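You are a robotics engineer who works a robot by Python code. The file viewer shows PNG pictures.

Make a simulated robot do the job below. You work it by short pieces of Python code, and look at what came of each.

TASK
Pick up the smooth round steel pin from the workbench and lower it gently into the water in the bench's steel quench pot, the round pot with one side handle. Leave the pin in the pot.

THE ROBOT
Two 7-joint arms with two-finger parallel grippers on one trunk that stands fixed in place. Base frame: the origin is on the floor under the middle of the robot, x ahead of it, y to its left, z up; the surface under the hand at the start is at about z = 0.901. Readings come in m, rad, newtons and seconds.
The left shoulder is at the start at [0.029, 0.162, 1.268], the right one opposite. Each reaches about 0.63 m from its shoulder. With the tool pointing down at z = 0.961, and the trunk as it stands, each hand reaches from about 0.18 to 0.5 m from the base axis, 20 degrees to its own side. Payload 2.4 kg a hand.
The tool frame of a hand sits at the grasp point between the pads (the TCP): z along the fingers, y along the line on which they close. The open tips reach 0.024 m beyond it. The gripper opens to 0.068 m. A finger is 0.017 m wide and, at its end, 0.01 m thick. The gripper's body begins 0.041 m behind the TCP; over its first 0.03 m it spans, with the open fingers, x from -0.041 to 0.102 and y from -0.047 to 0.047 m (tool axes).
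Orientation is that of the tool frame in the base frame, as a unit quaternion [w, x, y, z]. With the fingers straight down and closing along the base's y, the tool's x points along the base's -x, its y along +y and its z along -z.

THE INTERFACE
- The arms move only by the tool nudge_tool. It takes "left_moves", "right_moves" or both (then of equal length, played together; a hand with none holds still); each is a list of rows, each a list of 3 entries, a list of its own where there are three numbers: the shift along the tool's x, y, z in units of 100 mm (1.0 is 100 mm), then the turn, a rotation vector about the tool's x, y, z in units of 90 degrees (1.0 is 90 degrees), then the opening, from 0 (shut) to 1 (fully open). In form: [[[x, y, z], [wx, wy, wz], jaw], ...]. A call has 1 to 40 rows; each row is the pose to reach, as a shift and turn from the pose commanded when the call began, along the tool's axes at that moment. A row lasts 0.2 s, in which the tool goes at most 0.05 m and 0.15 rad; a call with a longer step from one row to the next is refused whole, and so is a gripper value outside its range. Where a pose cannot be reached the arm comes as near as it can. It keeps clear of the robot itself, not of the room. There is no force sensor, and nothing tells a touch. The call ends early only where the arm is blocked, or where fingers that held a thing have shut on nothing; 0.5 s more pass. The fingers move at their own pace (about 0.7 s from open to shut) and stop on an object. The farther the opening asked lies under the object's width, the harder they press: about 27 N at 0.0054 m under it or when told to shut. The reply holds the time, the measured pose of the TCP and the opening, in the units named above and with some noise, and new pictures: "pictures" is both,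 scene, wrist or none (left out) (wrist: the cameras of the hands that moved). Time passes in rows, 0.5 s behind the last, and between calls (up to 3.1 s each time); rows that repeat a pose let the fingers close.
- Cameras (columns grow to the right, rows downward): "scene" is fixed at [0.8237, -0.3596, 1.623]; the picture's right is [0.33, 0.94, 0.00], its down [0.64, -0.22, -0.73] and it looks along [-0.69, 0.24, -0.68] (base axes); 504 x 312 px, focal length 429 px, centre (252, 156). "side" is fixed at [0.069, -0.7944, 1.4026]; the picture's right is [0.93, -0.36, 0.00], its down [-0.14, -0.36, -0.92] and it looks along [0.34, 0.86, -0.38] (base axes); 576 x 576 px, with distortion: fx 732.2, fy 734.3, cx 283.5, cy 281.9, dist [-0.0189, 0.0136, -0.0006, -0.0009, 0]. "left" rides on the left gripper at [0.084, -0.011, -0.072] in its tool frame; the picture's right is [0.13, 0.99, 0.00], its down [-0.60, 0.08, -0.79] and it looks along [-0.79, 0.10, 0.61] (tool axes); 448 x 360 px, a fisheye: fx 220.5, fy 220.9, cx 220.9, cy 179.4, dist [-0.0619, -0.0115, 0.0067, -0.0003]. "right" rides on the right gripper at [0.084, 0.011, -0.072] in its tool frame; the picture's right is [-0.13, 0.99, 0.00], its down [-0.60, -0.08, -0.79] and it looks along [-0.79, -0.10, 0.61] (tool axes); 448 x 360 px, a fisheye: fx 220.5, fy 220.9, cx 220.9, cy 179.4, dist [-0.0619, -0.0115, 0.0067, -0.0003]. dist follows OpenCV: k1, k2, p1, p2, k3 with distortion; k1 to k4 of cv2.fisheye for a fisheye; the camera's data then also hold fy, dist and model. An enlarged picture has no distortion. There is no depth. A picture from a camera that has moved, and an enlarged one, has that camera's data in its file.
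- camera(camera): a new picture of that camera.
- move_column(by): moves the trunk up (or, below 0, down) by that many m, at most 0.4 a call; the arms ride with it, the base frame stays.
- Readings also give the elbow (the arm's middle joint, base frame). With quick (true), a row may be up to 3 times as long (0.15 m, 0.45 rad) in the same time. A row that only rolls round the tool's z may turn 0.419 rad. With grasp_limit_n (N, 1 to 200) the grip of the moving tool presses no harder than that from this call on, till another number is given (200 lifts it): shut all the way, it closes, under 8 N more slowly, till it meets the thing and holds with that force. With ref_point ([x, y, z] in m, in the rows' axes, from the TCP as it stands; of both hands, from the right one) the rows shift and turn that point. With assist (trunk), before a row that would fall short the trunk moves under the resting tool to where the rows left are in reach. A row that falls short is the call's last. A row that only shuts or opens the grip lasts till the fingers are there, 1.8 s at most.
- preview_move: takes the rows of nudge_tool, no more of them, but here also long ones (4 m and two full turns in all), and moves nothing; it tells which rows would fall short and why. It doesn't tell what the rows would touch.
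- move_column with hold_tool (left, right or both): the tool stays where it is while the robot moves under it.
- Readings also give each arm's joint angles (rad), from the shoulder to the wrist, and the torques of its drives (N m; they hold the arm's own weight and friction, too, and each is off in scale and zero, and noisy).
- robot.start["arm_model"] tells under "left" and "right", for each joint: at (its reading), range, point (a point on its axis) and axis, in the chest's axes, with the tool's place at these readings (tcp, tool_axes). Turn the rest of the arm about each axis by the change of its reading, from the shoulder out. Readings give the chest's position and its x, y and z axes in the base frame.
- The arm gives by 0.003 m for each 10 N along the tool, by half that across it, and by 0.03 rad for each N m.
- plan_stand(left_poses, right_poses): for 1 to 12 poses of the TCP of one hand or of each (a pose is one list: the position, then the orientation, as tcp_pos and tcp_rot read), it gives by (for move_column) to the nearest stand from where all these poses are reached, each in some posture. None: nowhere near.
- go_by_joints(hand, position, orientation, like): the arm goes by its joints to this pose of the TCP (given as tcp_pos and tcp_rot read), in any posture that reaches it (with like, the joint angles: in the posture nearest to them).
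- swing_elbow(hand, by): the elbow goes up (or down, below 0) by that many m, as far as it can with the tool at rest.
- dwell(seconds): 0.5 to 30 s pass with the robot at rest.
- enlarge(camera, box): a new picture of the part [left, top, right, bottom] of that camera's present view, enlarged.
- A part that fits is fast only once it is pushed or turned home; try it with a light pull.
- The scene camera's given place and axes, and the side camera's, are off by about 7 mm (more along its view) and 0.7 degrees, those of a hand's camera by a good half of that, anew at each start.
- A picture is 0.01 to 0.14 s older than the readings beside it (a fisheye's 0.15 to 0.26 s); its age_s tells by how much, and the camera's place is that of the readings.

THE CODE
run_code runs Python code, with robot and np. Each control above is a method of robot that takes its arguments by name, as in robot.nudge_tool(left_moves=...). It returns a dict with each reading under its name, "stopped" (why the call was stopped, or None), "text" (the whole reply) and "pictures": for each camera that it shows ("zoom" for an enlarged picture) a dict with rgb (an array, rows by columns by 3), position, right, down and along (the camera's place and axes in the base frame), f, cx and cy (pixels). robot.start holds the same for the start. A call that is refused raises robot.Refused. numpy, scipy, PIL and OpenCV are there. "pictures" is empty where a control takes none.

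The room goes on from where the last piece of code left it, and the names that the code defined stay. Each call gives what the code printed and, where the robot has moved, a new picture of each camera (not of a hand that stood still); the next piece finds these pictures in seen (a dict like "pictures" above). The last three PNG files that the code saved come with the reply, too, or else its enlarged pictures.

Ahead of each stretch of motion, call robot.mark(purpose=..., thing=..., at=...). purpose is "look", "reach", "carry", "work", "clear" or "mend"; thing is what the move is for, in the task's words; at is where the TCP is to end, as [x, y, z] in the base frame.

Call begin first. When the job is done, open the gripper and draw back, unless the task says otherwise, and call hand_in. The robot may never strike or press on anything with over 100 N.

Request:
begin()

```text
The code runs in /workdir/runs/start0.
clock: 0.0
left_tcp_pos: [0.3794, -0.0289, 1.3336]
left_tcp_rot: [-0.001, -0.001, 1.0, 0.001]
left_gripper_width: 0.0681
left_joint angles: [2.201, -0.159, -1.564, 0.552, 1.981, -2.009, 0.808]
left_joint torques: [10.27, 2.95, 2.0, -1.2, 0.15, -0.1, 0.02]
left_elbow: [0.2202, 0.0958, 1.3948]
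right_tcp_pos: [0.2647, -0.3034, 1.2565]
right_tcp_rot: [0.0, 0.001, 1.0, 0.0]
right_gripper_width: 0.068
right_joint angles: [0.037, 2.032, 0.33, 1.899, 2.114, -1.703, 0.443]
right_joint torques: [4.34, 5.38, 3.95, -1.31, 0.01, 0.04, 0.06]
right_elbow: [0.0526, -0.3739, 1.3807]
trunk travel left (down, up): [-0.481, 0.369]
chest position: [0.0135, -0.0024, 1.2675]
chest axes: [[0.9992, 0.0003, -0.0389], [-0.0002, 1.0, 0.0024], [0.0389, -0.0024, 0.9992]]
at 0 s; pictures: scene, right, left, side
```

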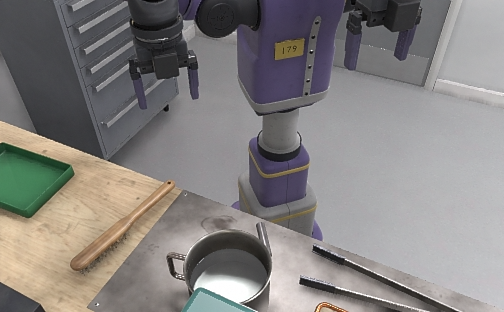

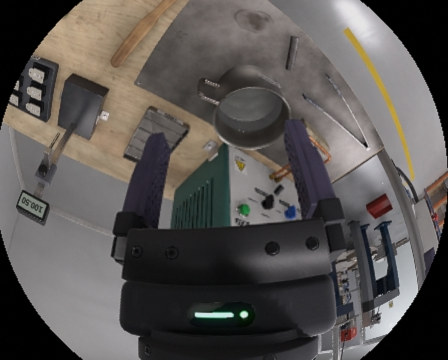

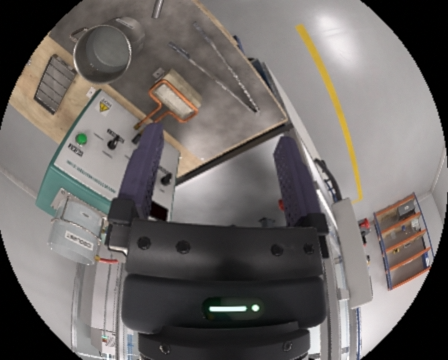

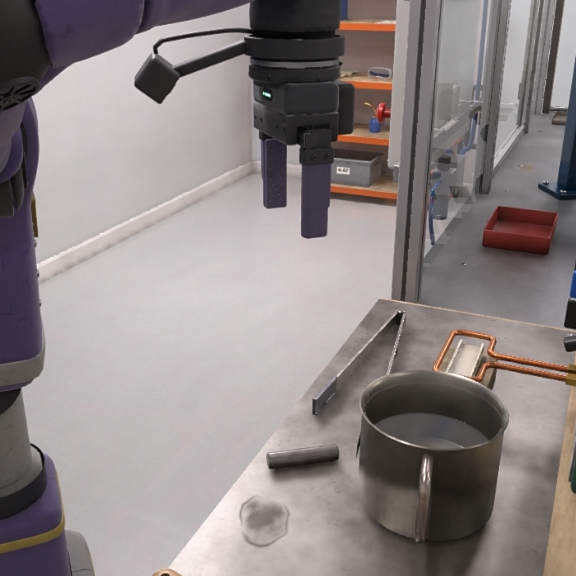

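```python
from PIL import Image
import json
print(robot.start.keys())
print(robot.start['text'])
print(robot.start['arm_model'])
for k,v in robot.start['pictures'].items():
    print(k,{a:b for a,b in v.items() if a!='rgb'})
z1=robot.enlarge(camera='side',box=[230,330,530,570])
z2=robot.enlarge(camera='scene',box=[150,200,330,312])
z3=robot.enlarge(camera='right',box=[180,20,340,160])
for z in (z1,z2,z3):
    print({a:(b if a!='rgb' else b.shape) for a,b in z['pictures']['zoom'].items()})
```

```text
dict_keys(['stopped', 'text', 'clock', 'left_tcp_pos', 'left_tcp_rot', 'left_gripper_width', 'left_joint angles', 'left_joint torques', 'left_elbow', 'right_tcp_pos', 'right_tcp_rot', 'right_gripper_width', 'right_joint angles', 'right_joint torques', 'right_elbow', 'trunk travel left (down, up)', 'chest position', 'chest axes', 'pictures', 'arm_model'])
clock: 0.0
left_tcp_pos: [0.3794, -0.0289, 1.3336]
left_tcp_rot: [-0.001, -0.001, 1.0, 0.001]
left_gripper_width: 0.0681
left_joint angles: [2.201, -0.159, -1.564, 0.552, 1.981, -2.009, 0.808]
left_joint torques: [10.27, 2.95, 2.0, -1.2, 0.15, -0.1, 0.02]
left_elbow: [0.2202, 0.0958, 1.3948]
right_tcp_pos: [0.2647, -0.3034, 1.2565]
right_tcp_rot: [0.0, 0.001, 1.0, 0.0]
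right_gripper_width: 0.068
right_joint angles: [0.037, 2.032, 0.33, 1.899, 2.114, -1.703, 0.443]
right_joint torques: [4.34, 5.38, 3.95, -1.31, 0.01, 0.04, 0.06]
right_elbow: [0.0526, -0.3739, 1.3807]
trunk travel left (down, up): [-0.481, 0.369]
chest position: [0.0135, -0.0024, 1.2675]
chest axes: [[0.9992, 0.0003, -0.0389], [-0.0002, 1.0, 0.0024], [0.0389, -0.0024, 0.9992]]
{'left': {'at': [2.20156, -0.15917, -1.56364, 0.55152, 1.98025, -2.0094, 0.80844], 'range': [[-1.15192, 2.96706], [-0.40143, 2.56563], [-2.56563, 2.56563], [0.03491, 2.51327], [-2.86234, 2.86234], [-2.00713, 2.00713], [-3.00197, 3.00197]], 'point': [[0.015, 0.1041, 0.0], [0.015, 0.1653, -0.0002], [0.0721, 0.154, 0.0418], [0.2017, 0.1018, 0.1377], [0.2586, 0.0756, 0.1797], [0.3498, -0.0222, 0.2479], [0.3522, -0.0224, 0.1929]], 'axis': [[-0.0001, -1.0, 0.0024], [-0.593, 0.002, 0.8052], [-0.795, 0.1573, -0.5858], [0.592, -0.009, -0.8059], [-0.608, 0.6514, -0.4539], [-0.721, -0.6924, -0.0279], [-0.0428, 0.0043, 0.9991]], 'slides': [False, False, False, False, False, False, False], 'tcp': [0.3569, -0.0229, 0.082], 'tool_axes': [[-0.9991, -0.0024, -0.0428], [-0.0022, 1.0, -0.0044], [0.0428, -0.0043, -0.9991]]}, 'right': {'at': [0.037, 2.03174, 0.33022, 1.89874, 2.11377, -1.70274, 0.44366], 'range': [[-1.15192, 2.96706], [-0.40143, 2.56563], [-2.56563, 2.56563], [0.03491, 2.51327], [-2.86234, 2.86234], [-2.00713, 2.00713], [-3.00197, 3.00197]], 'point': [[0.015, -0.0981, 0.0004], [0.015, -0.1592, 0.0006], [0.0137, -0.2234, 0.0326], [0.0351, -0.3694, 0.116], [0.1053, -0.3603, 0.1417], [0.2389, -0.2964, 0.1668], [0.2412, -0.2967, 0.1118]], 'axis': [[-0.0001, -1.0, 0.0024], [-0.9992, 0.0, -0.0409], [-0.0183, -0.8946, 0.4465], [-0.3586, 0.4228, 0.8323], [0.8894, 0.4254, 0.1672], [0.4279, -0.9035, 0.0225], [0.0423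, -0.0049, -0.9991]], 'slides': [False, False, False, False, False, False, False], 'tcp': [0.2459, -0.2972, 0.0009], 'tool_axes': [[-0.9991, 0.0009, -0.0423], [0.0011, 1.0, -0.0048], [0.0423, -0.0049, -0.9991]]}}
scene {'position': array([ 0.8237, -0.3596,  1.623 ]), 'right': array([0.3293, 0.9442, 0.    ]), 'down': array([ 0.6414, -0.2236, -0.7339]), 'along': array([-0.693 ,  0.2416, -0.6793]), 'f': 428.6, 'cx': 252.0, 'cy': 156.0, 'age_s': 0.089}
right {'position': array([ 0.1795, -0.2913,  1.3282]), 'right': array([ 1.300e-01,  9.915e-01, -3.000e-04]), 'down': array([ 0.6035, -0.0788,  0.7935]), 'along': array([ 0.7867, -0.1033, -0.6085]), 'f': 220.5, 'cx': 220.9, 'cy': 179.4, 'fy': 220.9, 'dist': array([-0.0619, -0.0115,  0.0067, -0.0003]), 'model': 'fisheye', 'age_s': 0.169}
left {'position': array([ 0.2942, -0.0408,  1.4062]), 'right': array([-0.1305,  0.9915, -0.0013]), 'down': array([0.604 , 0.0805, 0.7929]), 'along': array([ 0.7863,  0.1027, -0.6094]), 'f': 220.5, 'cx': 220.9, 'cy': 179.4, 'fy': 220.9, 'dist': array([-0.0619, -0.0115,  0.0067, -0.0003]), 'model': 'fisheye', 'age_s': 0.186}
side {'position': array([ 0.069 , -0.7944,  1.4026]), 'right': array([ 0.9314, -0.3639,  0.    ]), 'down': array([-0.1394, -0.3568, -0.9237]), 'along': array([ 0.3362,  0.8604, -0.3831]), 'f': 732.2, 'cx': 283.5, 'cy': 281.9, 'fy': 734.3, 'dist': array([-0.0189,  0.0136, -0.0006, -0.0009,  0.    ]), 'model': 'radial', 'age_s': 0.076}
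{'position': array([ 0.069 , -0.7944,  1.4026]), 'right': array([ 0.9314, -0.3639,  0.    ]), 'down': array([-0.1394, -0.3568, -0.9237]), 'along': array([ 0.3362,  0.8604, -0.3831]), 'f': 1398.6, 'cx': 102.2, 'cy': 8.2, 'age_s': 0.076, 'rgb': (576, 576, 3)}
{'position': array([ 0.8237, -0.3596,  1.623 ]), 'right': array([0.3293, 0.9442, 0.    ]), 'down': array([ 0.6414, -0.2236, -0.7339]), 'along': array([-0.693 ,  0.2416, -0.6793]), 'f': 1194.0, 'cx': 285.4, 'cy': -122.6, 'age_s': 0.089, 'rgb': (312, 504, 3)}
{'position': array([ 0.1795, -0.2913,  1.3282]), 'right': array([ 1.300e-01,  9.915e-01, -3.000e-04]), 'down': array([ 0.6035, -0.0788,  0.7935]), 'along': array([ 0.7867, -0.1033, -0.6085]), 'f': 406.5, 'cx': 99.2, 'cy': 474.8, 'age_s': 0.169, 'rgb': (448, 448, 3)}
at 0 s; pictures: 002_zoom.png, 003_zoom.png, 004_zoom.png
```

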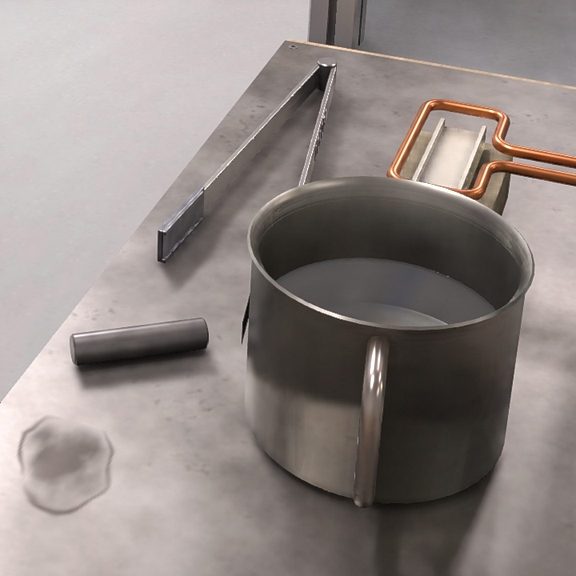

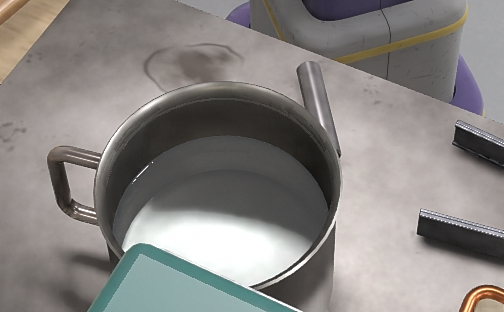

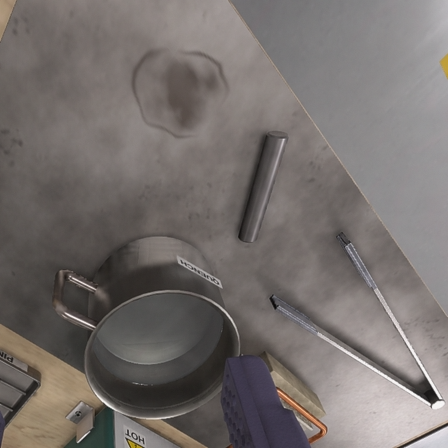

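```python
z4=robot.enlarge(camera='left',box=[40,80,190,230])
z5=robot.enlarge(camera='left',box=[60,0,220,130])
z6=robot.enlarge(camera='right',box=[100,90,310,240])
```

```text
at 0 s; pictures: 005_zoom.png, 006_zoom.png, 007_zoom.png
```

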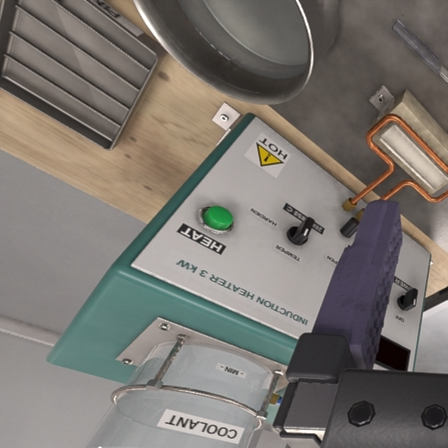

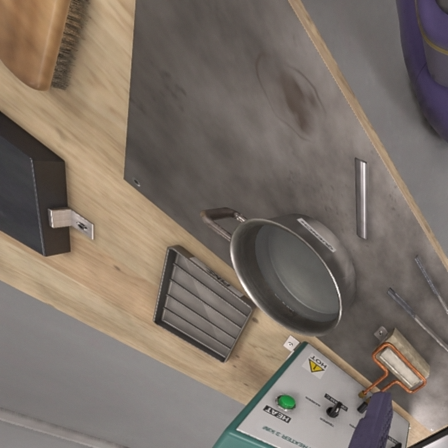

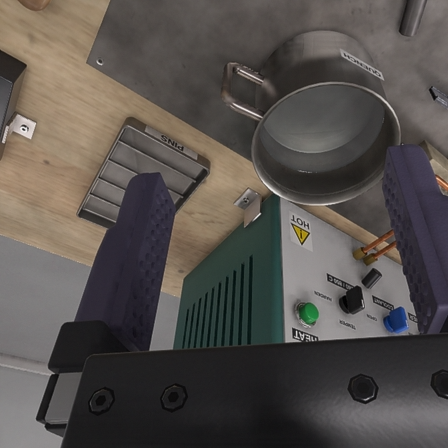

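```python
import cv2
from scipy.optimize import least_squares
from scipy.spatial.transform import Rotation as Rot
Z=lambda z:z['pictures']['zoom']
def ray(c,u,v):
    fy=c.get('fy',c['f'])
    K=np.array([[c['f'],0,c['cx']],[0,fy,c['cy']],[0,0,1.]])
    p=np.array([[[u,v]]],float)
    if c.get('model')=='fisheye': x,y=cv2.fisheye.undistortPoints(p,K,np.array(c['dist'],float))[0,0]
    elif c.get('model')=='radial': x,y=cv2.undistortPoints(p,K,np.array(c['dist'],float))[0,0]
    else: x,y=(u-c['cx'])/c['f'],(v-c['cy'])/fy
    d=x*np.array(c['right'])+y*np.array(c['down'])+np.array(c['along'])
    return np.array(c['position']),d/np.linalg.norm(d)
def proj(c,P):
    P=np.atleast_2d(P)-c['position']
    X=np.stack([P@c['right'],P@c['down'],P@c['along']],1)
    fy=c.get('fy',c['f'])
    K=np.array([[c['f'],0,c['cx']],[0,fy,c['cy']],[0,0,1.]])
    if c.get('model')=='fisheye': return cv2.fisheye.projectPoints(X[None],np.zeros(3),np.zeros(3),K,np.array(c['dist'],float))[0].reshape(-1,2)
    d=np.array(c['dist'],float) if c.get('model')=='radial' else np.zeros(5)
    return cv2.projectPoints(X,np.zeros(3),np.zeros(3),K,d)[0].reshape(-1,2)
def onz(c,u,v,z):
    o,d=ray(c,u,v); return o+d*(z-o[2])/d[2]
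def tri(obs):
    A=np.zeros((3,3));b=np.zeros(3);rs=[]
    for c,u,v in obs:
        o,d=ray(c,u,v);M=np.eye(3)-np.outer(d,d);A+=M;b+=M@o;rs.append((M,o))
    p=np.linalg.solve(A,b)
    return p,[round(float(np.linalg.norm(M@(p-o))),4) for M,o in rs]
np.set_printoptions(precision=4,suppress=True)
print('near end',tri([(Z(z1),74,349),(Z(z2),308,66),(Z(z3),277,135),(Z(z5),361,159)]))
print('far end',tri([(Z(z1),204,333),(Z(z3),248,238),(Z(z5),363,238)]))
for z in (0.909,):
  for c,a,b in [(Z(z1),(74,349),(204,333)),(Z(z3),(277,135),(248,238)),(Z(z5),(361,159),(363,238)),(Z(z2),(308,66),(331,155))]:
    print(onz(c,*a,z),onz(c,*b,z))
za=robot.enlarge(camera='side',box=[345,360,525,550])
zb=robot.enlarge(camera='right',box=[195,55,300,160])
zc=robot.enlarge(camera='left',box=[60,5,155,95])
```

```text
near end (array([ 0.2959, -0.1612,  0.9091]), [0.003, 0.0035, 0.0045, 0.0033])
far end (array([ 0.3733, -0.1743,  0.9096]), [0.0023, 0.0055, 0.0033])
[ 0.2991 -0.1607  0.909 ] [ 0.3759 -0.1741  0.909 ]
[ 0.2913 -0.1607  0.909 ] [ 0.3685 -0.1717  0.909 ]
[ 0.2956 -0.1645  0.909 ] [ 0.376  -0.1767  0.909 ]
[ 0.298  -0.1583  0.909 ] [ 0.3774 -0.17    0.909 ]
at 0 s; pictures: 008_zoom.png, 009_zoom.png, 010_zoom.png
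```

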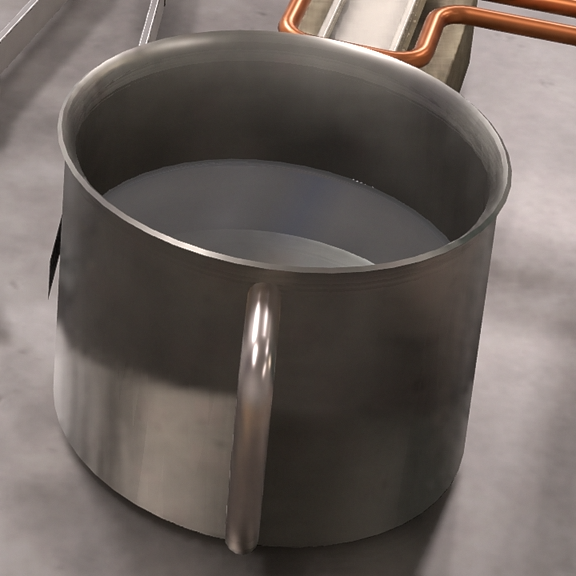

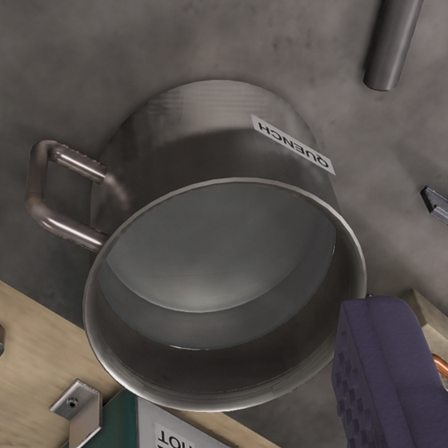

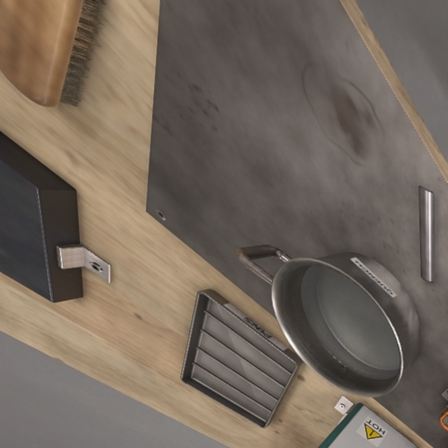

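```python
rim={'a':(Z(za),[(58,125),(75,88),(130,50),(200,33),(260,31),(330,40),(400,60),(460,90),(500,130),(511,170),(497,212),(450,247),(390,266),(320,273),(250,266),(180,248),(120,218),(75,178)]),
 'b':(Z(zb),[(83,310),(95,262),(130,218),(180,188),(240,177),(300,188),(345,222),(366,270),(330,362),(280,398),(220,412),(160,403),(110,372),(89,340)]),
 's':(Z(z2),[(94,195),(105,150),(140,108),(190,86),(235,81),(290,96),(325,130),(341,180),(334,225),(305,265),(270,288),(105,245)]),
 'c':(Z(zc),[(272,295),(280,268),(305,257),(340,267),(375,295),(398,335),(403,370),(392,392),(365,396),(325,380),(290,345),(276,318)])}
def fit(data,z=None,x0=(0.43,-0.28,1.02,0.07)):
    def res(p):
        zz=p[2] if z is None else z
        return np.concatenate([[np.linalg.norm(onz(c,u,v,zz)[:2]-p[:2])-p[3] for u,v in pts] for c,pts in data])
    r=least_squares(res,x0); 
    if z is not None: r.x[2]=z
    return r.x,np.std(r.fun)
p,s=fit(rim.values());print('rim',p,s)
for k in rim: print(k,fit([rim[k]],z=p[2]))
water={'a':(Z(za),[(104,196),(150,172),(200,161),(250,159),(300,165),(360,183),(410,208),(447,240)]),
 'b':(Z(zb),[(102,290),(125,325),(175,347),(210,349),(260,337),(305,305),(333,252)]),
 's':(Z(z2),[(113,225),(125,190),(150,164),(190,141),(230,136),(275,145),(310,172),(328,205)])}
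floor={'a':(Z(za),[(185,237),(230,229),(280,232),(330,245),(372,263)]),
 'b':(Z(zb),[(112,268),(145,300),(200,312),(250,301),(290,272),(315,235)]),
 's':(Z(z2),[(123,240),(145,203),(185,177),(230,170),(275,180),(305,205),(315,235)])}
for name,dd in (('water',water),('floor',floor)):
  for k in dd:
    c=fit([rim[k]],z=p[2])[0]
    print(name,k)
    for zz in (0.905,0.92,0.935,0.95,0.96,0.97,0.98,0.99):
        rr=[np.linalg.norm(onz(dd[k][0],u,v,zz)[:2]-c[:2]) for u,v in dd[k][1]]
        print('   ',zz,np.mean(rr).round(4),np.std(rr).round(4))
print('base',fit([(Z(za),[(56,425),(75,465),(120,503),(180,530),(280,547),(350,542),(410,522),(450,490)])],z=0.903))
```

```text
rim [ 0.4324 -0.2667  1.0096  0.0735] 0.0029450984549051857
a (array([ 0.4352, -0.2667,  1.0096,  0.0732]), np.float64(0.0006014119298297668))
b (array([ 0.4275, -0.2647,  1.0096,  0.0727]), np.float64(0.0005087041284215813))
s (array([ 0.4357, -0.2663,  1.0096,  0.074 ]), np.float64(0.0008163442733745684))
c (array([ 0.4309, -0.2704,  1.0096,  0.074 ]), np.float64(0.0011796639186881835))
water a
    0.905 0.1445 0.0088
    0.92 0.122 0.0073
    0.935 0.1001 0.0054
    0.95 0.0791 0.0027
    0.96 0.066 0.0003
    0.97 0.0541 0.0035
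    0.98 0.0441 0.0083
    0.99 0.0372 0.0143
water b
    0.905 0.1035 0.0093
    0.92 0.0929 0.0072
    0.935 0.0827 0.0048
    0.95 0.073 0.0021
    0.96 0.0669 0.0009
    0.97 0.0611 0.0028
    0.98 0.0558 0.0054
    0.99 0.051 0.0083
water s
    0.905 0.0962 0.0081
    0.92 0.0878 0.0062
    0.935 0.0798 0.0041
    0.95 0.0723 0.0017
    0.96 0.0675 0.0007
    0.97 0.0631 0.0024
    0.98 0.059 0.0046
    0.99 0.0553 0.0071
floor a
    0.905 0.1008 0.0024
    0.92 0.0792 0.0017
    0.935 0.0582 0.0008
    0.95 0.0386 0.0021
    0.96 0.0275 0.005
    0.97 0.0206 0.0096
    0.98 0.0241 0.0104
    0.99 0.0351 0.0085
floor b
    0.905 0.0766 0.0027
    0.92 0.0676 0.0008
    0.935 0.0592 0.0023
    0.95 0.0517 0.0053
    0.96 0.0472 0.0077
    0.97 0.0434 0.0103
    0.98 0.0403 0.0131
    0.99 0.0381 0.016
floor s
    0.905 0.0738 0.0041
    0.92 0.0667 0.0022
    0.935 0.0602 0.0021
    0.95 0.0543 0.0047
    0.96 0.0509 0.007
    0.97 0.0479 0.0094
    0.98 0.0455 0.0121
    0.99 0.0436 0.0148
base (array([ 0.4341, -0.2656,  0.903 ,  0.0718]), np.float64(0.0007670342707856237))
at 0 s; pictures: none, as the robot has not moved
```

```python
g1=robot.enlarge(camera='side',box=[120,0,370,250])
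g2=robot.enlarge(camera='scene',box=[80,0,260,115])
g3=robot.enlarge(camera='scene',box=[320,0,445,78])
for g in (g1,g2,g3): print({a:(b if a!='rgb' else b.shape) for a,b in Z(g).items()})
```

```text
{'position': array([ 0.069 , -0.7944,  1.4026]), 'right': array([ 0.9314, -0.3639,  0.    ]), 'down': array([-0.1394, -0.3568, -0.9237]), 'along': array([ 0.3362,  0.8604, -0.3831]), 'f': 1682.8, 'cx': 376.3, 'cy': 648.2, 'age_s': 0.076, 'rgb': (576, 576, 3)}
{'position': array([ 0.8237, -0.3596,  1.623 ]), 'right': array([0.3293, 0.9442, 0.    ]), 'down': array([ 0.6414, -0.2236, -0.7339]), 'along': array([-0.693 ,  0.2416, -0.6793]), 'f': 1162.8, 'cx': 474.5, 'cy': 423.2, 'age_s': 0.089, 'rgb': (312, 504, 3)}
{'position': array([ 0.8237, -0.3596,  1.623 ]), 'right': array([0.3293, 0.9442, 0.    ]), 'down': array([ 0.6414, -0.2236, -0.7339]), 'along': array([-0.693 ,  0.2416, -0.6793]), 'f': 1714.4, 'cx': -270.0, 'cy': 624.0, 'age_s': 0.089, 'rgb': (312, 504, 3)}
at 0 s; pictures: 011_zoom.png, 012_zoom.png, 013_zoom.png
```

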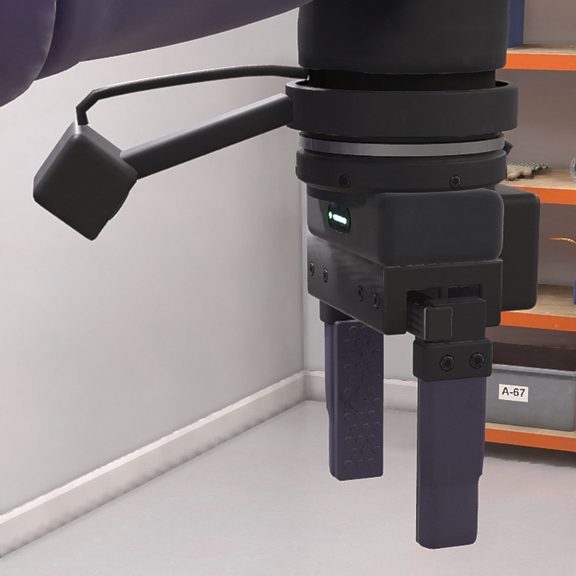

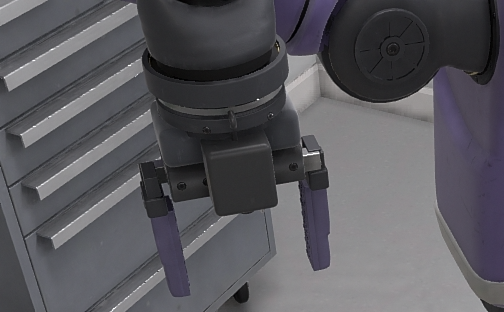

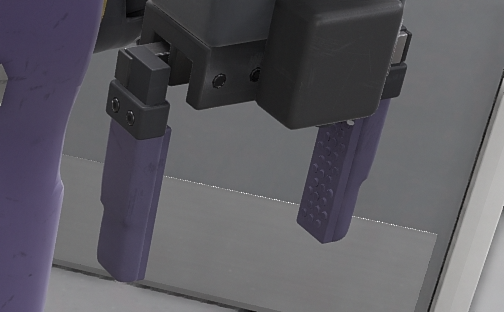

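```python
def Rq(q): return Rot.from_quat([q[1],q[2],q[3],q[0]])
def qR(R): x,y,z,w=R.as_quat(); return [float(w),float(x),float(y),float(z)]
pl=np.array(robot.start['left_tcp_pos']);Rl=Rq(robot.start['left_tcp_rot'])
pr=np.array(robot.start['right_tcp_pos']);Rr=Rq(robot.start['right_tcp_rot'])
def ontool(c,u,v,p,R,ax,val):
    o,d=ray(c,u,v);o=R.inv().apply(o-p);d=R.inv().apply(d)
    return o+d*(val-o[ax])/d[ax]
c=Z(g1)
for n,u,v,y in [('near tip L',430,548,-0.044),('near tip R',477,543,-0.044),('far tip L',338,480,0.034),('far tip R',383,476,0.034),
  ('cam bottom',93,240,-0.022),('cam left',33,195,-0.011),('cam left2',36,200,-0.0),('cam top',80,122,-0.011),('cam right',137,178,-0.022),
  ('body near bottom L',385,335,-0.0375),('body near bottom R',500,325,-0.0375),('body far bottom L',308,293,0.0375),('box bottom R',537,308,-0.015),('box top R',540,195,-0.015),
  ('ring L',287,100,0.012),('ring R',518,105,-0.012),('stalk top',288,108,-0.005),('stalk bottom',130,165,-0.011)]:
    print(n,ontool(c,u,v,pl,Rl,1,y))
c=Z(g2)
for n,u,v,x in [('tipL',180,297,-0.008),('tipR',322,270,-0.008),('box bl',217,216,-0.041),('box br',277,207,-0.041),('box tl',207,158,-0.041),('body bl',172,202,-0.018),('body br',305,180,-0.018),('ringL',142,70,0),('ringR',288,60,0)]:
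    print(n,ontool(c,u,v,pr,Rr,0,x))
# pin diameter
c=Z(z3)
print(np.linalg.norm(onz(c,251,187,0.91)-onz(c,273,192,0.91)))
c=Z(zb)
print(np.linalg.norm(onz(c,372,40,0.91)-onz(c,410,49,0.91)))
c=Z(z1)
print(34/c['f']*((np.array([0.335,-0.168,0.91])-c['position'])@c['along']))
# heater corner
print('heater top corner',tri([(Z(z2),138,244),(Z(z4),122,262)]))
print('heater base corner',tri([(Z(z4),248,112),(Z(z6),275,196)]))
p1=robot.enlarge(camera='side',box=[255,410,351,506])
p2=robot.enlarge(camera='right',box=[262,22,322,82])
```

```text
near tip L [-0.0004 -0.044   0.2032]
near tip R [-0.0259 -0.044   0.2037]
far tip L [0.019  0.034  0.1883]
far tip R [-0.0064  0.034   0.1888]
cam bottom [ 0.1532 -0.022   0.0485]
cam left [ 0.1759 -0.011   0.0296]
cam left2 [0.1728 0.     0.0333]
cam top [ 0.1533 -0.011  -0.0001]
cam right [ 0.1321 -0.022   0.023 ]
body near bottom L [ 0.0214 -0.0375  0.0972]
body near bottom R [-0.038  -0.0375  0.0969]
body far bottom L [0.0332 0.0375 0.0901]
box bottom R [-0.0689 -0.015   0.0951]
box top R [-0.0681 -0.015   0.0403]
ring L [ 0.0511  0.012  -0.0047]
ring R [-0.0561 -0.012  -0.0014]
stalk top [ 0.0564 -0.005  -0.0027]
stalk bottom [ 0.1323 -0.011   0.0187]
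tipL [-0.008  -0.0388  0.0241]
tipR [-0.008   0.0426  0.0246]
box bl [-0.041  -0.0135 -0.0437]
box br [-0.041   0.0171 -0.0426]
box tl [-0.041  -0.0134 -0.0767]
body bl [-0.018  -0.033  -0.0423]
body br [-0.018   0.037  -0.0415]
ringL [ 0.     -0.0337 -0.1067]
ringR [ 0.      0.0383 -0.1006]
0.020964921906285686
0.02098427401008136
0.01986369217789218
heater top corner (array([ 0.5652, -0.3337,  1.1893]), [0.0015, 0.0015])
heater base corner (array([ 0.5541, -0.3289,  0.9336]), [0.0028, 0.0028])
at 0 s; pictures: 014_zoom.png, 015_zoom.png
```

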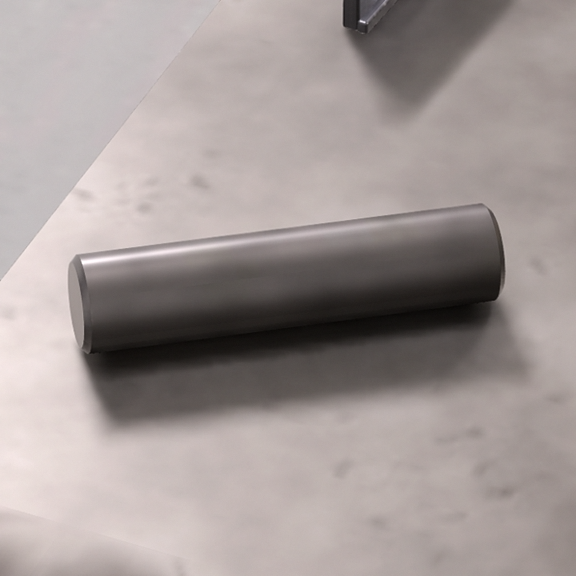

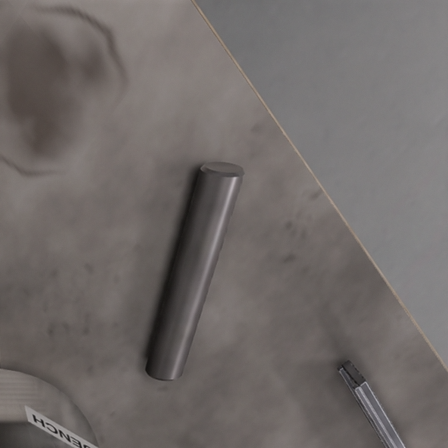

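```python
c=Z(g1)
for n,u,v,y in [('near tip L',430,548,-0.044),('near tip R',477,543,-0.044),('far tip L',338,480,0.034),('far tip R',383,476,0.034),
  ('cam bottom',93,240,-0.002),('cam left',33,195,0.024),('cam left2',36,200,0.0),('cam top',80,122,0.011),('cam right',137,178,-0.002),
  ('body near bottom L',385,335,-0.035),('body near bottom R',500,325,-0.035),('body far bottom L',308,293,0.035),('box bottom R',537,308,-0.015),('box top R',540,195,-0.015),
  ('ring L',287,100,0.012),('ring R',518,105,-0.012),('stalk top',288,108,0.005),('stalk bottom',130,165,0.011),('finger holder bottom',425,381,-0.047),('holder R',492,376,-0.047)]:
    print(n,ontool(c,u,v,pr,Rr,1,y))
print('near',tri([(Z(p1),77,305),(Z(p2),222,169)]),'far',tri([(Z(p1),495,251),(Z(p2),163,372)]))
for z in (0.911,0.913):
  for c,a,b in [(Z(p1),(77,305),(495,251)),(Z(p2),(222,169),(163,372))]:
    A,B=onz(c,*a,z),onz(c,*b,z);print(A,B,np.linalg.norm(B-A),np.degrees(np.arctan2(*(B-A)[[1,0]])))
print('tongs tips',onz(Z(z3),341,236,0.91),onz(Z(z3),273,299,0.91))
print('screw',tri([(Z(z6),100,63),(Z(zc),162,216),(robot.start['pictures']['scene'],97,305)]))
```

```text
near tip L [ 0.0033 -0.044   0.0225]
near tip R [-0.0124 -0.044   0.0228]
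far tip L [0.0048 0.034  0.0227]
far tip R [-0.0119  0.034   0.0231]
cam bottom [ 0.0922 -0.002  -0.0689]
cam left [ 0.1039  0.024  -0.079 ]
cam left2 [ 0.1074  0.     -0.0807]
cam top [ 0.0911  0.011  -0.1004]
cam right [ 0.0784 -0.002  -0.0857]
body near bottom L [ 0.0147 -0.035  -0.042 ]
body near bottom R [-0.0224 -0.035  -0.0421]
body far bottom L [ 0.0143  0.035  -0.042 ]
box bottom R [-0.0446 -0.015  -0.042 ]
box top R [-0.0443 -0.015  -0.0767]
ring L [ 0.0279  0.012  -0.1046]
ring R [-0.0373 -0.012  -0.1031]
stalk top [ 0.03    0.005  -0.1029]
stalk bottom [ 0.0772  0.011  -0.0879]
finger holder bottom [ 0.0069 -0.047  -0.0303]
holder R [-0.0146 -0.047  -0.0299]
near (array([ 0.2944, -0.161 ,  0.9088]), [0.0034, 0.0034]) far (array([ 0.374 , -0.172 ,  0.9065]), [0.0041, 0.0041])
[ 0.297  -0.1636  0.911 ] [ 0.3758 -0.1765  0.911 ] 0.07987481539189595 -9.308293937482128
[ 0.2904 -0.1612  0.911 ] [ 0.3675 -0.1731  0.911 ] 0.07809964730547252 -8.747509031127443
[ 0.2961 -0.1662  0.913 ] [ 0.3746 -0.179   0.913 ] 0.0795498568264285 -9.308293937482171
[ 0.2898 -0.1618  0.913 ] [ 0.3666 -0.1736  0.913 ] 0.07772524822922387 -8.747509031127429
tongs tips [ 0.3777 -0.084   0.91  ] [ 0.4349 -0.1355  0.91  ]
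screw (array([ 0.363 , -0.5001,  0.8979]), [0.001, 0.0042, 0.0038])
at 0 s; pictures: none, as the robot has not moved
```

```python
R0=Rq([0,0,1,0])
def ori(yaw,tilt):  # tilt>0: fingers point forward, hand leans to the robot
    return Rot.from_euler('z',yaw,degrees=True)*Rot.from_euler('y',-tilt,degrees=True)*R0
yaw=-9.0
ax=np.array([np.cos(np.radians(yaw)),np.sin(np.radians(yaw)),0])
pinc=np.array([0.335,-0.168,0.911])
Rg=ori(yaw,10); zt=Rg.apply([0,0,1]); print(zt)
pg=pinc-0.012*ax-0.0175*zt
ppre=pg-0.06*zt
potc=np.array([0.433,-0.267,0])
Rp=ori(yaw,0)
pp=potc-0.012*ax+[0,0,0.937]
pab=pp.copy();pab[2]=1.075
print(pg,ppre,pp)
print(robot.plan_stand(right_poses=[list(p)+qR(R) for p,R in [(ppre,Rg),(pg,Rg),(pab,Rp),(pp,Rp)]])['text'])
cmd={'p':pr.copy(),'R':Rr}
def rows_of(poses):
    return [[list(map(float,cmd['R'].inv().apply(p-cmd['p'])/0.1)),list(map(float,(cmd['R'].inv()*R).as_rotvec()/(np.pi/2))),float(j)] for p,R,j in poses]
print(robot.preview_move(right_moves=rows_of([(ppre,Rg,.7),(pg,Rg,.7),(pg+[0,0,.14],Rp,.3),(pab,Rp,.3),(pp,Rp,.3),(pp-[0,0,.01],Rp,.3)]))['text'])
f1=robot.enlarge(camera='right',box=[120,100,340,260])
c=Z(f1);im=np.ascontiguousarray(c['rgb']).copy()
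im=cv2.resize(im,None,fx=2,fy=2,interpolation=cv2.INTER_CUBIC)
for s in (-1,1):
    for x,y in ((.0085,.034),(-.0085,.034),(.0085,.044)):
        uv=proj(c,pr+Rr.apply([[x,s*y,.024],[x,s*y,-.03]]))*2+.5
        cv2.line(im,tuple(uv[0].round().astype(int)),tuple(uv[1].round().astype(int)),(255,255,0),1)
uv=proj(c,pr+Rr.apply([[.0185,-.035,-.041],[.0185,.035,-.041]]))*2
cv2.line(im,tuple(uv[0].round().astype(int)),tuple(uv[1].round().astype(int)),(255,255,0),1)
Image.fromarray(im).save('ov.png')
print(Rr.inv().apply(c['position']-pr))
```

```text
[ 0.1715 -0.0272 -0.9848]
[ 0.3201 -0.1656  0.9282] [ 0.3099 -0.164   0.9873] [ 0.4211 -0.2651  0.937 ]
by: -0.1
right hand would fall short: row 2, 3, 5, 6 (row 2: joint 1, 2 at its end (1 is at the shoulder); short by 0.054 m and 0.0 rad; another posture of the arm reaches the last pose; with assist the robot looks for a place from which the rows are in reach)
[ 0.0852  0.0119 -0.0717]
at 0 s; pictures: scene, side, ov.png
```

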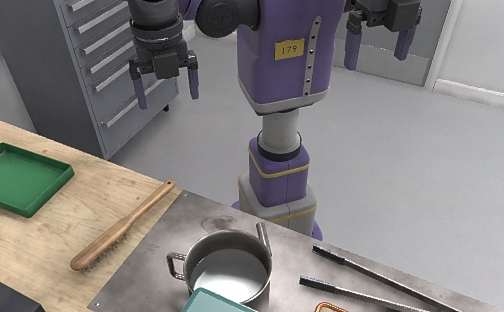

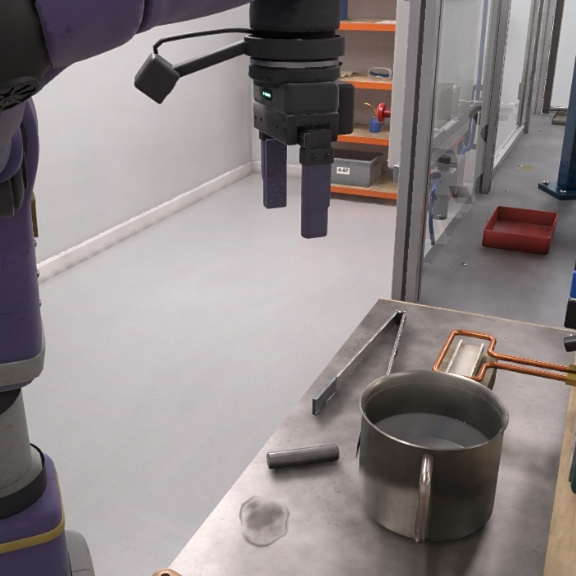

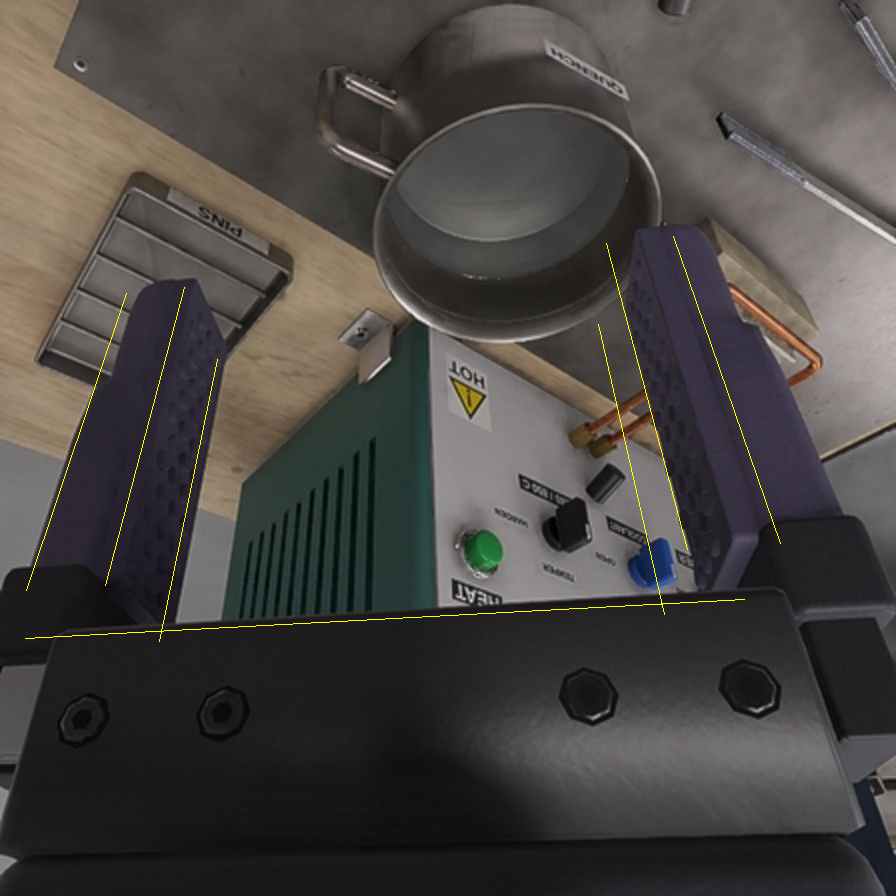

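```python
am=robot.start['arm_model']['right']
q0=np.array(am['at']);lim=np.array(am['range']);PT=np.array(am['point']);AX=np.array(am['axis'])
CA=np.array(robot.start['chest axes']).T;CP=np.array(robot.start['chest position'])
def fk(q,dz=0):
    R=np.eye(3);t=np.zeros(3);pts=[]
    for i in range(7):
        pts.append(R@PT[i]+t)
        Ri=Rot.from_rotvec(AX[i]/np.linalg.norm(AX[i])*(q[i]-q0[i])).as_matrix()
        t=t+R@(PT[i]-Ri@PT[i]);R=R@Ri
    p=R@np.array(am['tcp'])+t
    return CA@p+CP+[0,0,dz],Rot.from_matrix(CA@R@np.array(am['tool_axes']).T),[CA@x+CP+[0,0,dz] for x in pts]
def err(q,p,R,dz):
    a,b,_=fk(q,dz);return np.r_[a-p,0.2*(b*R.inv()).as_rotvec()]
def track(dz):
    q=q0.copy();pa,Ra,_=fk(q,dz)
    for n,(p,R) in zip(['pre','g','up','ab','pot'],[(ppre,Rg),(pg,Rg),(pg+[0,0,.14],Rp),(pab,Rp),(pp,Rp)]):
        for s in np.linspace(0,1,9)[1:]:
            pt=pa+(p-pa)*s;Rt=Rot.from_rotvec((R*Ra.inv()).as_rotvec()*s)*Ra
            qq=q.copy()
            q=least_squares(lambda x:np.r_[err(x,pt,Rt,dz),0.003*(x-qq)],q,bounds=(lim[:,0],lim[:,1])).x
        print(dz,n,q.round(2),np.linalg.norm(err(q,p,R,dz)).round(4),'margin',np.minimum(q-lim[:,0],lim[:,1]-q).min().round(2),'elbow',fk(q,dz)[2][3].round(3))
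        pa,Ra=p,R
for dz in (0,-.1,-.15,-.2): track(dz)
# hand camera correction from finger corners
c0=Z(f1)
obs=[((.0085,-.034,.024),(195,279)),((-.0085,-.034,.024),(228,348)),((.0085,.034,.024),(636,229)),((.0185,-.035,-.041),(55,632)),((.0185,.035,-.041),(783,589))]
def rs(d):
    cc=dict(c0);cc['position']=c0['position']+Rr.apply(d)
    return np.concatenate([proj(cc,pr+Rr.apply(P))[0]*2+.5-np.array(uv) for P,uv in obs[:3]])
r=least_squares(rs,np.zeros(3));print(r.x,r.fun);dcam=r.x
```

```text
0 pre [-1.15  2.52  0.51  2.08  1.18 -0.71  1.71] 0.0 margin 0.0 elbow [ 0.225 -0.29   1.322]
0 g [-1.15  2.57  0.32  2.02  1.04 -0.46  1.81] 0.0429 margin 0.0 elbow [ 0.228 -0.285  1.321]
0 up [-0.91  2.46  0.6   2.    1.85 -0.92  1.14] 0.0 margin 0.11 elbow [ 0.2   -0.301  1.363]
0 ab [-1.15  2.45  0.71  1.22  2.1  -1.14  0.44] 0.0 margin 0.0 elbow [ 0.217 -0.301  1.322]
0 pot [-1.15  2.57  0.22  1.49  2.3  -0.47  0.44] 0.0621 margin 0.0 elbow [ 0.227 -0.287  1.32 ]
-0.1 pre [-0.73  2.48  0.49  2.21  1.62 -0.81  1.41] 0.0 margin 0.09 elbow [ 0.181 -0.3    1.292]
-0.1 g [-0.97  2.54  0.46  2.11  1.41 -0.69  1.55] 0.0 margin 0.02 elbow [ 0.213 -0.287  1.257]
-0.1 up [-0.64  2.42  0.69  1.97  2.11 -1.19  1.  ] 0.0 margin 0.15 elbow [ 0.163 -0.308  1.303]
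-0.1 ab [-0.93  2.47  0.72  1.17  2.18 -1.4   0.4 ] 0.0 margin 0.09 elbow [ 0.202 -0.297  1.265]
-0.1 pot [-1.15  2.57  0.44  1.22  2.33 -0.92  0.35] 0.0037 margin 0.0 elbow [ 0.229 -0.282  1.223]
-0.15 pre [-0.55  2.46  0.51  2.2   1.86 -0.9   1.24] 0.0 margin 0.1 elbow [ 0.155 -0.302  1.266]
-0.15 g [-0.76  2.53  0.45  2.16  1.64 -0.74  1.38] 0.0 margin 0.03 elbow [ 0.19  -0.289  1.242]
-0.15 up [-0.51  2.46  0.69  1.88  2.26 -1.32  0.91] 0.0 margin 0.11 elbow [ 0.148 -0.3    1.274]
-0.15 ab [-0.84  2.54  0.7   1.05  2.26 -1.53  0.33] 0.0 margin 0.03 elbow [ 0.2   -0.284  1.234]
-0.15 pot [-1.09  2.47  0.64  1.23  2.16 -1.14  0.42] 0.0 margin 0.06 elbow [ 0.216 -0.298  1.183]
-0.2 pre [-0.41  2.46  0.55  2.15  2.06 -1.03  1.1 ] 0.0 margin 0.11 elbow [ 0.132 -0.302  1.233]
-0.2 g [-0.58  2.51  0.47  2.16  1.87 -0.84  1.21] 0.0 margin 0.05 elbow [ 0.164 -0.293  1.217]
-0.2 up [-0.42  2.51  0.7   1.75  2.38 -1.45  0.83] 0.0 margin 0.05 elbow [ 0.135 -0.289  1.241]
-0.2 ab [-0.88  2.57  0.94  0.84  2.12 -1.77  0.3 ] 0.0002 margin 0.0 elbow [ 0.206 -0.274  1.184]
-0.2 pot [-1.07  2.4   0.88  1.22  2.02 -1.36  0.46] 0.0 margin 0.08 elbow [ 0.206 -0.309  1.137]
[-0.0037 -0.0036  0.0022] [ 0.1082 -3.4407  0.376   3.144  -0.4202  0.5793]
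at 0 s; pictures: none, as the robot has not moved
```

```python
from scipy.interpolate import PchipInterpolator, BSpline
def ease(n):
    t=np.linspace(0,1,n+1)[1:];return 3*t**2-2*t**3
def slerp(Ra,Rb,s): return Rot.from_rotvec((Rb*Ra.inv()).as_rotvec()*s)*Ra
def bez(P,s):
    P=[np.array(p,float) for p in P]
    while len(P)>1: P=[a+(b-a)*s for a,b in zip(P[:-1],P[1:])]
    return P[0]
def show(r):
    print({k:r[k] for k in ('stopped','clock','right_tcp_pos','right_tcp_rot','right_gripper_width','right_joint angles','right_joint torques','right_elbow','chest position')})
def run(poses,**kw):
    global last
    r=robot.nudge_tool(right_moves=rows_of(poses),**kw);last=r
    cmd['p'],cmd['R'],cmd['j']=poses[-1][0].copy(),poses[-1][1],poses[-1][2]
    show(r);return r
robot.mark(purpose='reach',thing='smooth round steel pin',at=[float(x) for x in pg])
r=robot.move_column(by=-0.16);show(r);last=r
cmd['p']=np.array(r['right_tcp_pos']);cmd['R']=Rq(r['right_tcp_rot']);cmd['j']=1.0
poses=[(bez([cmd['p'],ppre-0.06*zt,ppre],s),slerp(cmd['R'],Rg,s),1-0.25*s) for s in ease(9)]
pv=robot.preview_move(right_moves=rows_of(poses+[(pg,Rg,.75),(pg+[0,0,.14],Rp,.3),(pab,Rp,.3),(pp,Rp,.3),(pp-[0,0,.008],Rp,.3)]));print(pv)
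if 'fall short' not in pv['text'] and r['stopped'] is None: run(poses)
```

```text
{'stopped': None, 'clock': 2.5, 'right_tcp_pos': [0.2639, -0.3032, 1.0966], 'right_tcp_rot': [0.0, 0.001, 1.0, 0.0], 'right_gripper_width': 0.068, 'right_joint angles': [0.236, 2.009, 0.246, 1.958, 2.122, -1.733, 0.461], 'right_joint torques': [3.46, 4.84, 3.57, -1.19, -0.06, 0.1, 0.03], 'right_elbow': [0.0534, -0.3764, 1.2153], 'chest position': [0.0299, -0.0026, 1.1082]}
{'stopped': None, 'text': 'every row is in reach', 'every row is in reach': '', 'pictures': {}}
{'stopped': None, 'clock': 5.2, 'right_tcp_pos': [0.3081, -0.1625, 0.989], 'right_tcp_rot': [0.088, 0.078, 0.993, -0.005], 'right_gripper_width': 0.0517, 'right_joint angles': [-0.452, 2.354, 0.602, 2.313, 1.817, -1.023, 1.328], 'right_joint torques': [6.25, 2.46, 3.5, -1.21, -0.07, 0.09, 0.05], 'right_elbow': [0.1595, -0.3232, 1.2483], 'chest position': [0.0303, -0.0018, 1.1084]}
at 5 s; pictures: scene, right, left, side
```

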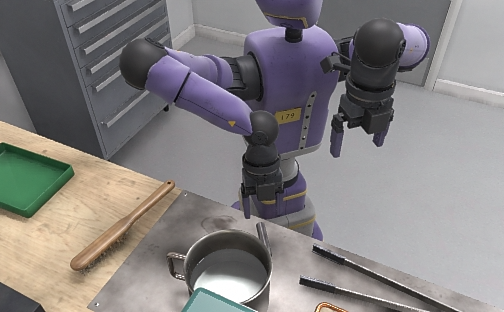

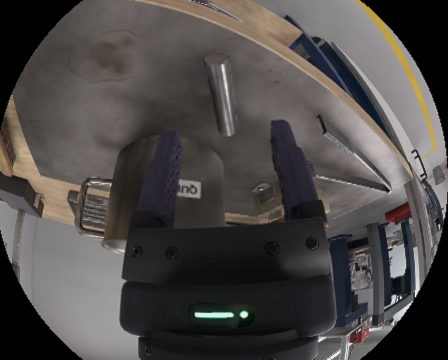

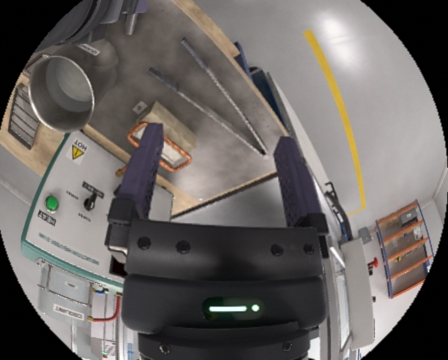

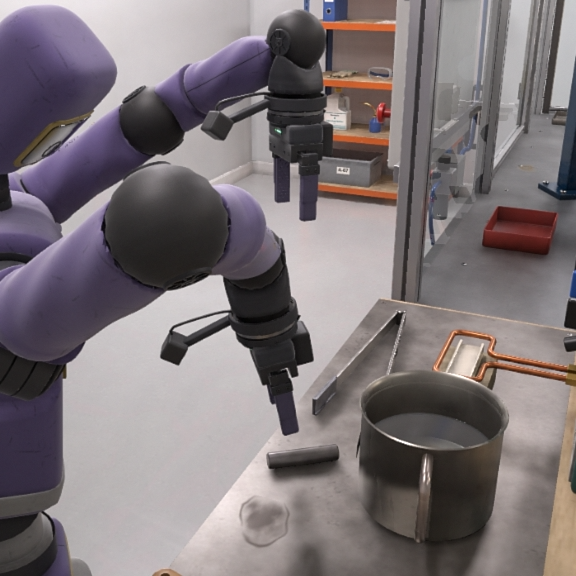

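```python
h1=robot.enlarge(camera='right',box=[150,35,300,175])
h2=robot.enlarge(camera='side',box=[250,380,350,480])
h3=robot.enlarge(camera='scene',box=[205,185,325,260])
for g in (h1,h2,h3): print({a:(b if a!='rgb' else b.shape) for a,b in Z(g).items()})
print(h1['text'])
```

```text
{'position': array([ 0.2159, -0.1376,  1.0434]), 'right': array([0.2799, 0.9597, 0.0261]), 'down': array([ 0.4376, -0.1517,  0.8862]), 'along': array([ 0.8545, -0.2366, -0.4625]), 'f': 503.2, 'cx': 209.8, 'cy': 445.6, 'age_s': 0.188, 'rgb': (448, 448, 3)}
{'position': array([ 0.069 , -0.7944,  1.4026]), 'right': array([ 0.9314, -0.3639,  0.    ]), 'down': array([-0.1394, -0.3568, -0.9237]), 'along': array([ 0.3362,  0.8604, -0.3831]), 'f': 4208.3, 'cx': 192.5, 'cy': -562.3, 'age_s': 0.062, 'rgb': (576, 576, 3)}
{'position': array([ 0.8237, -0.3596,  1.623 ]), 'right': array([0.3293, 0.9442, 0.    ]), 'down': array([ 0.6414, -0.2236, -0.7339]), 'along': array([-0.693 ,  0.2416, -0.6793]), 'f': 1783.0, 'cx': 197.9, 'cy': -120.6, 'age_s': 0.075, 'rgb': (312, 504, 3)}
2.28 times; it has an f, cx and cy of its own
at 5 s; pictures: 024_zoom.png, 025_zoom.png, 026_zoom.png
```

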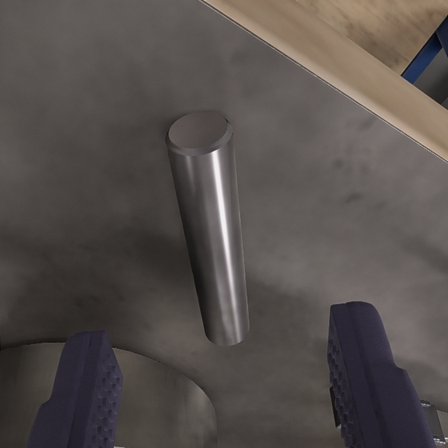

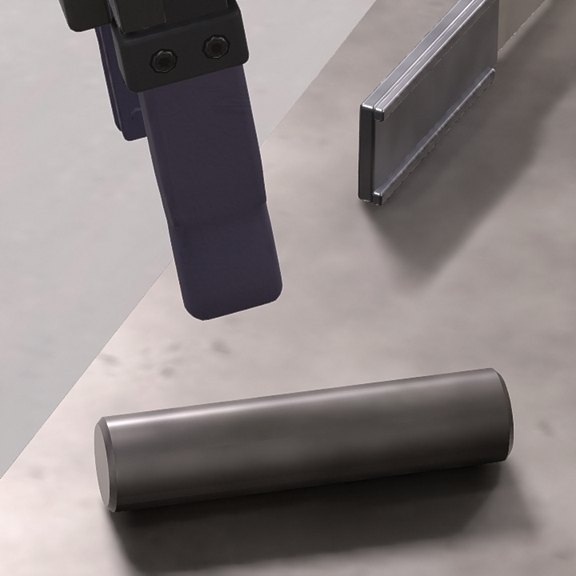

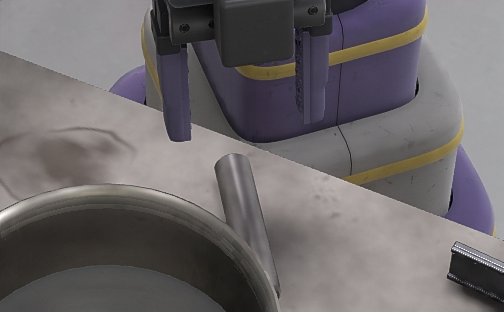

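```python
pn=np.array(last['right_tcp_pos']);Rn=Rq(last['right_tcp_rot']);w=last['right_gripper_width']/2
def fixh(c,R):
    c=dict(c);c['position']=c['position']+R.apply(dcam);return c
def shiftcam(c,P,uv):
    o,d=ray(c,*uv);e=(P-o)-d*((P-o)@d);return e
ch=fixh(Z(h1),Rn)
print('hand tips',proj(ch,pn+Rn.apply([[.0085,-w,.024],[.0085,w,.024]])))
es=shiftcam(Z(h2),pn+Rn.apply([0,-w-.01,.024]),(238,311));print('side shift',es)
es0=shiftcam(Z(g1),pr+Rr.apply([0,-.044,.024]),(453,546));print('side shift0',es0)
ec=(shiftcam(Z(h3),pn+Rn.apply([-.0085,-w-.005,.024]),(181,141))+shiftcam(Z(h3),pn+Rn.apply([-.0085,w+.005,.024]),(314,123)))/2;print('scene shift',ec)
def sh(c,e):
    c=dict(c);c['position']=c['position']+e;return c
cs=sh(Z(h2),es);cc=sh(Z(h3),ec);cp=fixh(Z(p2),Rr)
print('near',tri([(ch,199,130),(cs,102,465),(cp,222,169)]))
print('near hand only',tri([(ch,199,130),(cp,222,169)]))
print('near hand+side',tri([(ch,199,130),(cs,102,465)]))
print('near all',tri([(ch,199,130),(cs,102,465),(cp,222,169),(cc,231,163)]))
print('far',tri([(ch,227,328),(cs,504,414),(cp,163,372)]))
for z in (0.909,0.911,0.913):
  for c,a,b in [(ch,(199,130),(227,328)),(cs,(102,465),(504,414)),(cp,(222,169),(163,372))]:
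    A,B=onz(c,*a,z),onz(c,*b,z);print(A,B,(A+B)/2,np.linalg.norm(B-A).round(4),np.degrees(np.arctan2(*(B-A)[[1,0]])).round(1))
rim2=[(sh(rim['a'][0],es),rim['a'][1]),(fixh(rim['b'][0],Rr),rim['b'][1]),(sh(rim['s'][0],ec),rim['s'][1])]
p,s=fit(rim2);print(p,s)
for d in rim2: print(fit([d],z=p[2]))
print(cmd['p']-pn)
```

```text
hand tips [[109.3612 328.1826]
 [337.9853 304.1307]]
side shift [-0.0035  0.0011 -0.0004]
side shift0 [-0.0038  0.0011 -0.0016]
scene shift [-0.0046 -0.0035  0.0024]
near (array([ 0.2934, -0.1637,  0.9107]), [0.001, 0.0009, 0.0017])
near hand only (array([ 0.2953, -0.1636,  0.9061]), [0.0006, 0.0006])
near hand+side (array([ 0.2932, -0.1627,  0.9108]), [0.0, 0.0])
near all (array([ 0.2936, -0.1632,  0.9103]), [0.0005, 0.0008, 0.002, 0.0009])
far (array([ 0.3715, -0.1758,  0.9094]), [0.0009, 0.0014, 0.0011])
[ 0.2942 -0.1629  0.909 ] [ 0.3707 -0.1753  0.909 ] [ 0.3325 -0.1691  0.909 ] 0.0775 -9.1
[ 0.2941 -0.1603  0.909 ] [ 0.3732 -0.1735  0.909 ] [ 0.3337 -0.1669  0.909 ] 0.0802 -9.5
[ 0.294  -0.1649  0.909 ] [ 0.3712 -0.1768  0.909 ] [ 0.3326 -0.1708  0.909 ] 0.0781 -8.7
[ 0.2931 -0.1626  0.911 ] [ 0.3684 -0.1748  0.911 ] [ 0.3308 -0.1687  0.911 ] 0.0763 -9.1
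[ 0.2932 -0.1628  0.911 ] [ 0.372 -0.176  0.911] [ 0.3326 -0.1694  0.911 ] 0.0799 -9.5
[ 0.2935 -0.1655  0.911 ] [ 0.3703 -0.1773  0.911 ] [ 0.3319 -0.1714  0.911 ] 0.0777 -8.7
[ 0.2919 -0.1623  0.913 ] [ 0.3662 -0.1743  0.913 ] [ 0.329  -0.1683  0.913 ] 0.0752 -9.1
[ 0.2922 -0.1654  0.913 ] [ 0.3707 -0.1786  0.913 ] [ 0.3315 -0.172   0.913 ] 0.0796 -9.5
[ 0.2929 -0.1661  0.913 ] [ 0.3694 -0.1779  0.913 ] [ 0.3312 -0.172   0.913 ] 0.0773 -8.7
[ 0.4295 -0.2685  1.0111  0.0728] 0.001211651635610128
(array([ 0.4299, -0.2681,  1.0111,  0.0728]), np.float64(0.000598516878096638))
(array([ 0.4284, -0.2686,  1.0111,  0.0718]), np.float64(0.0005028710480585146))
(array([ 0.4304, -0.2697,  1.0111,  0.0741]), np.float64(0.0008175858116352388))
[ 0.0018 -0.0015 -0.0017]
at 5 s; pictures: none, as the robot has not moved
```

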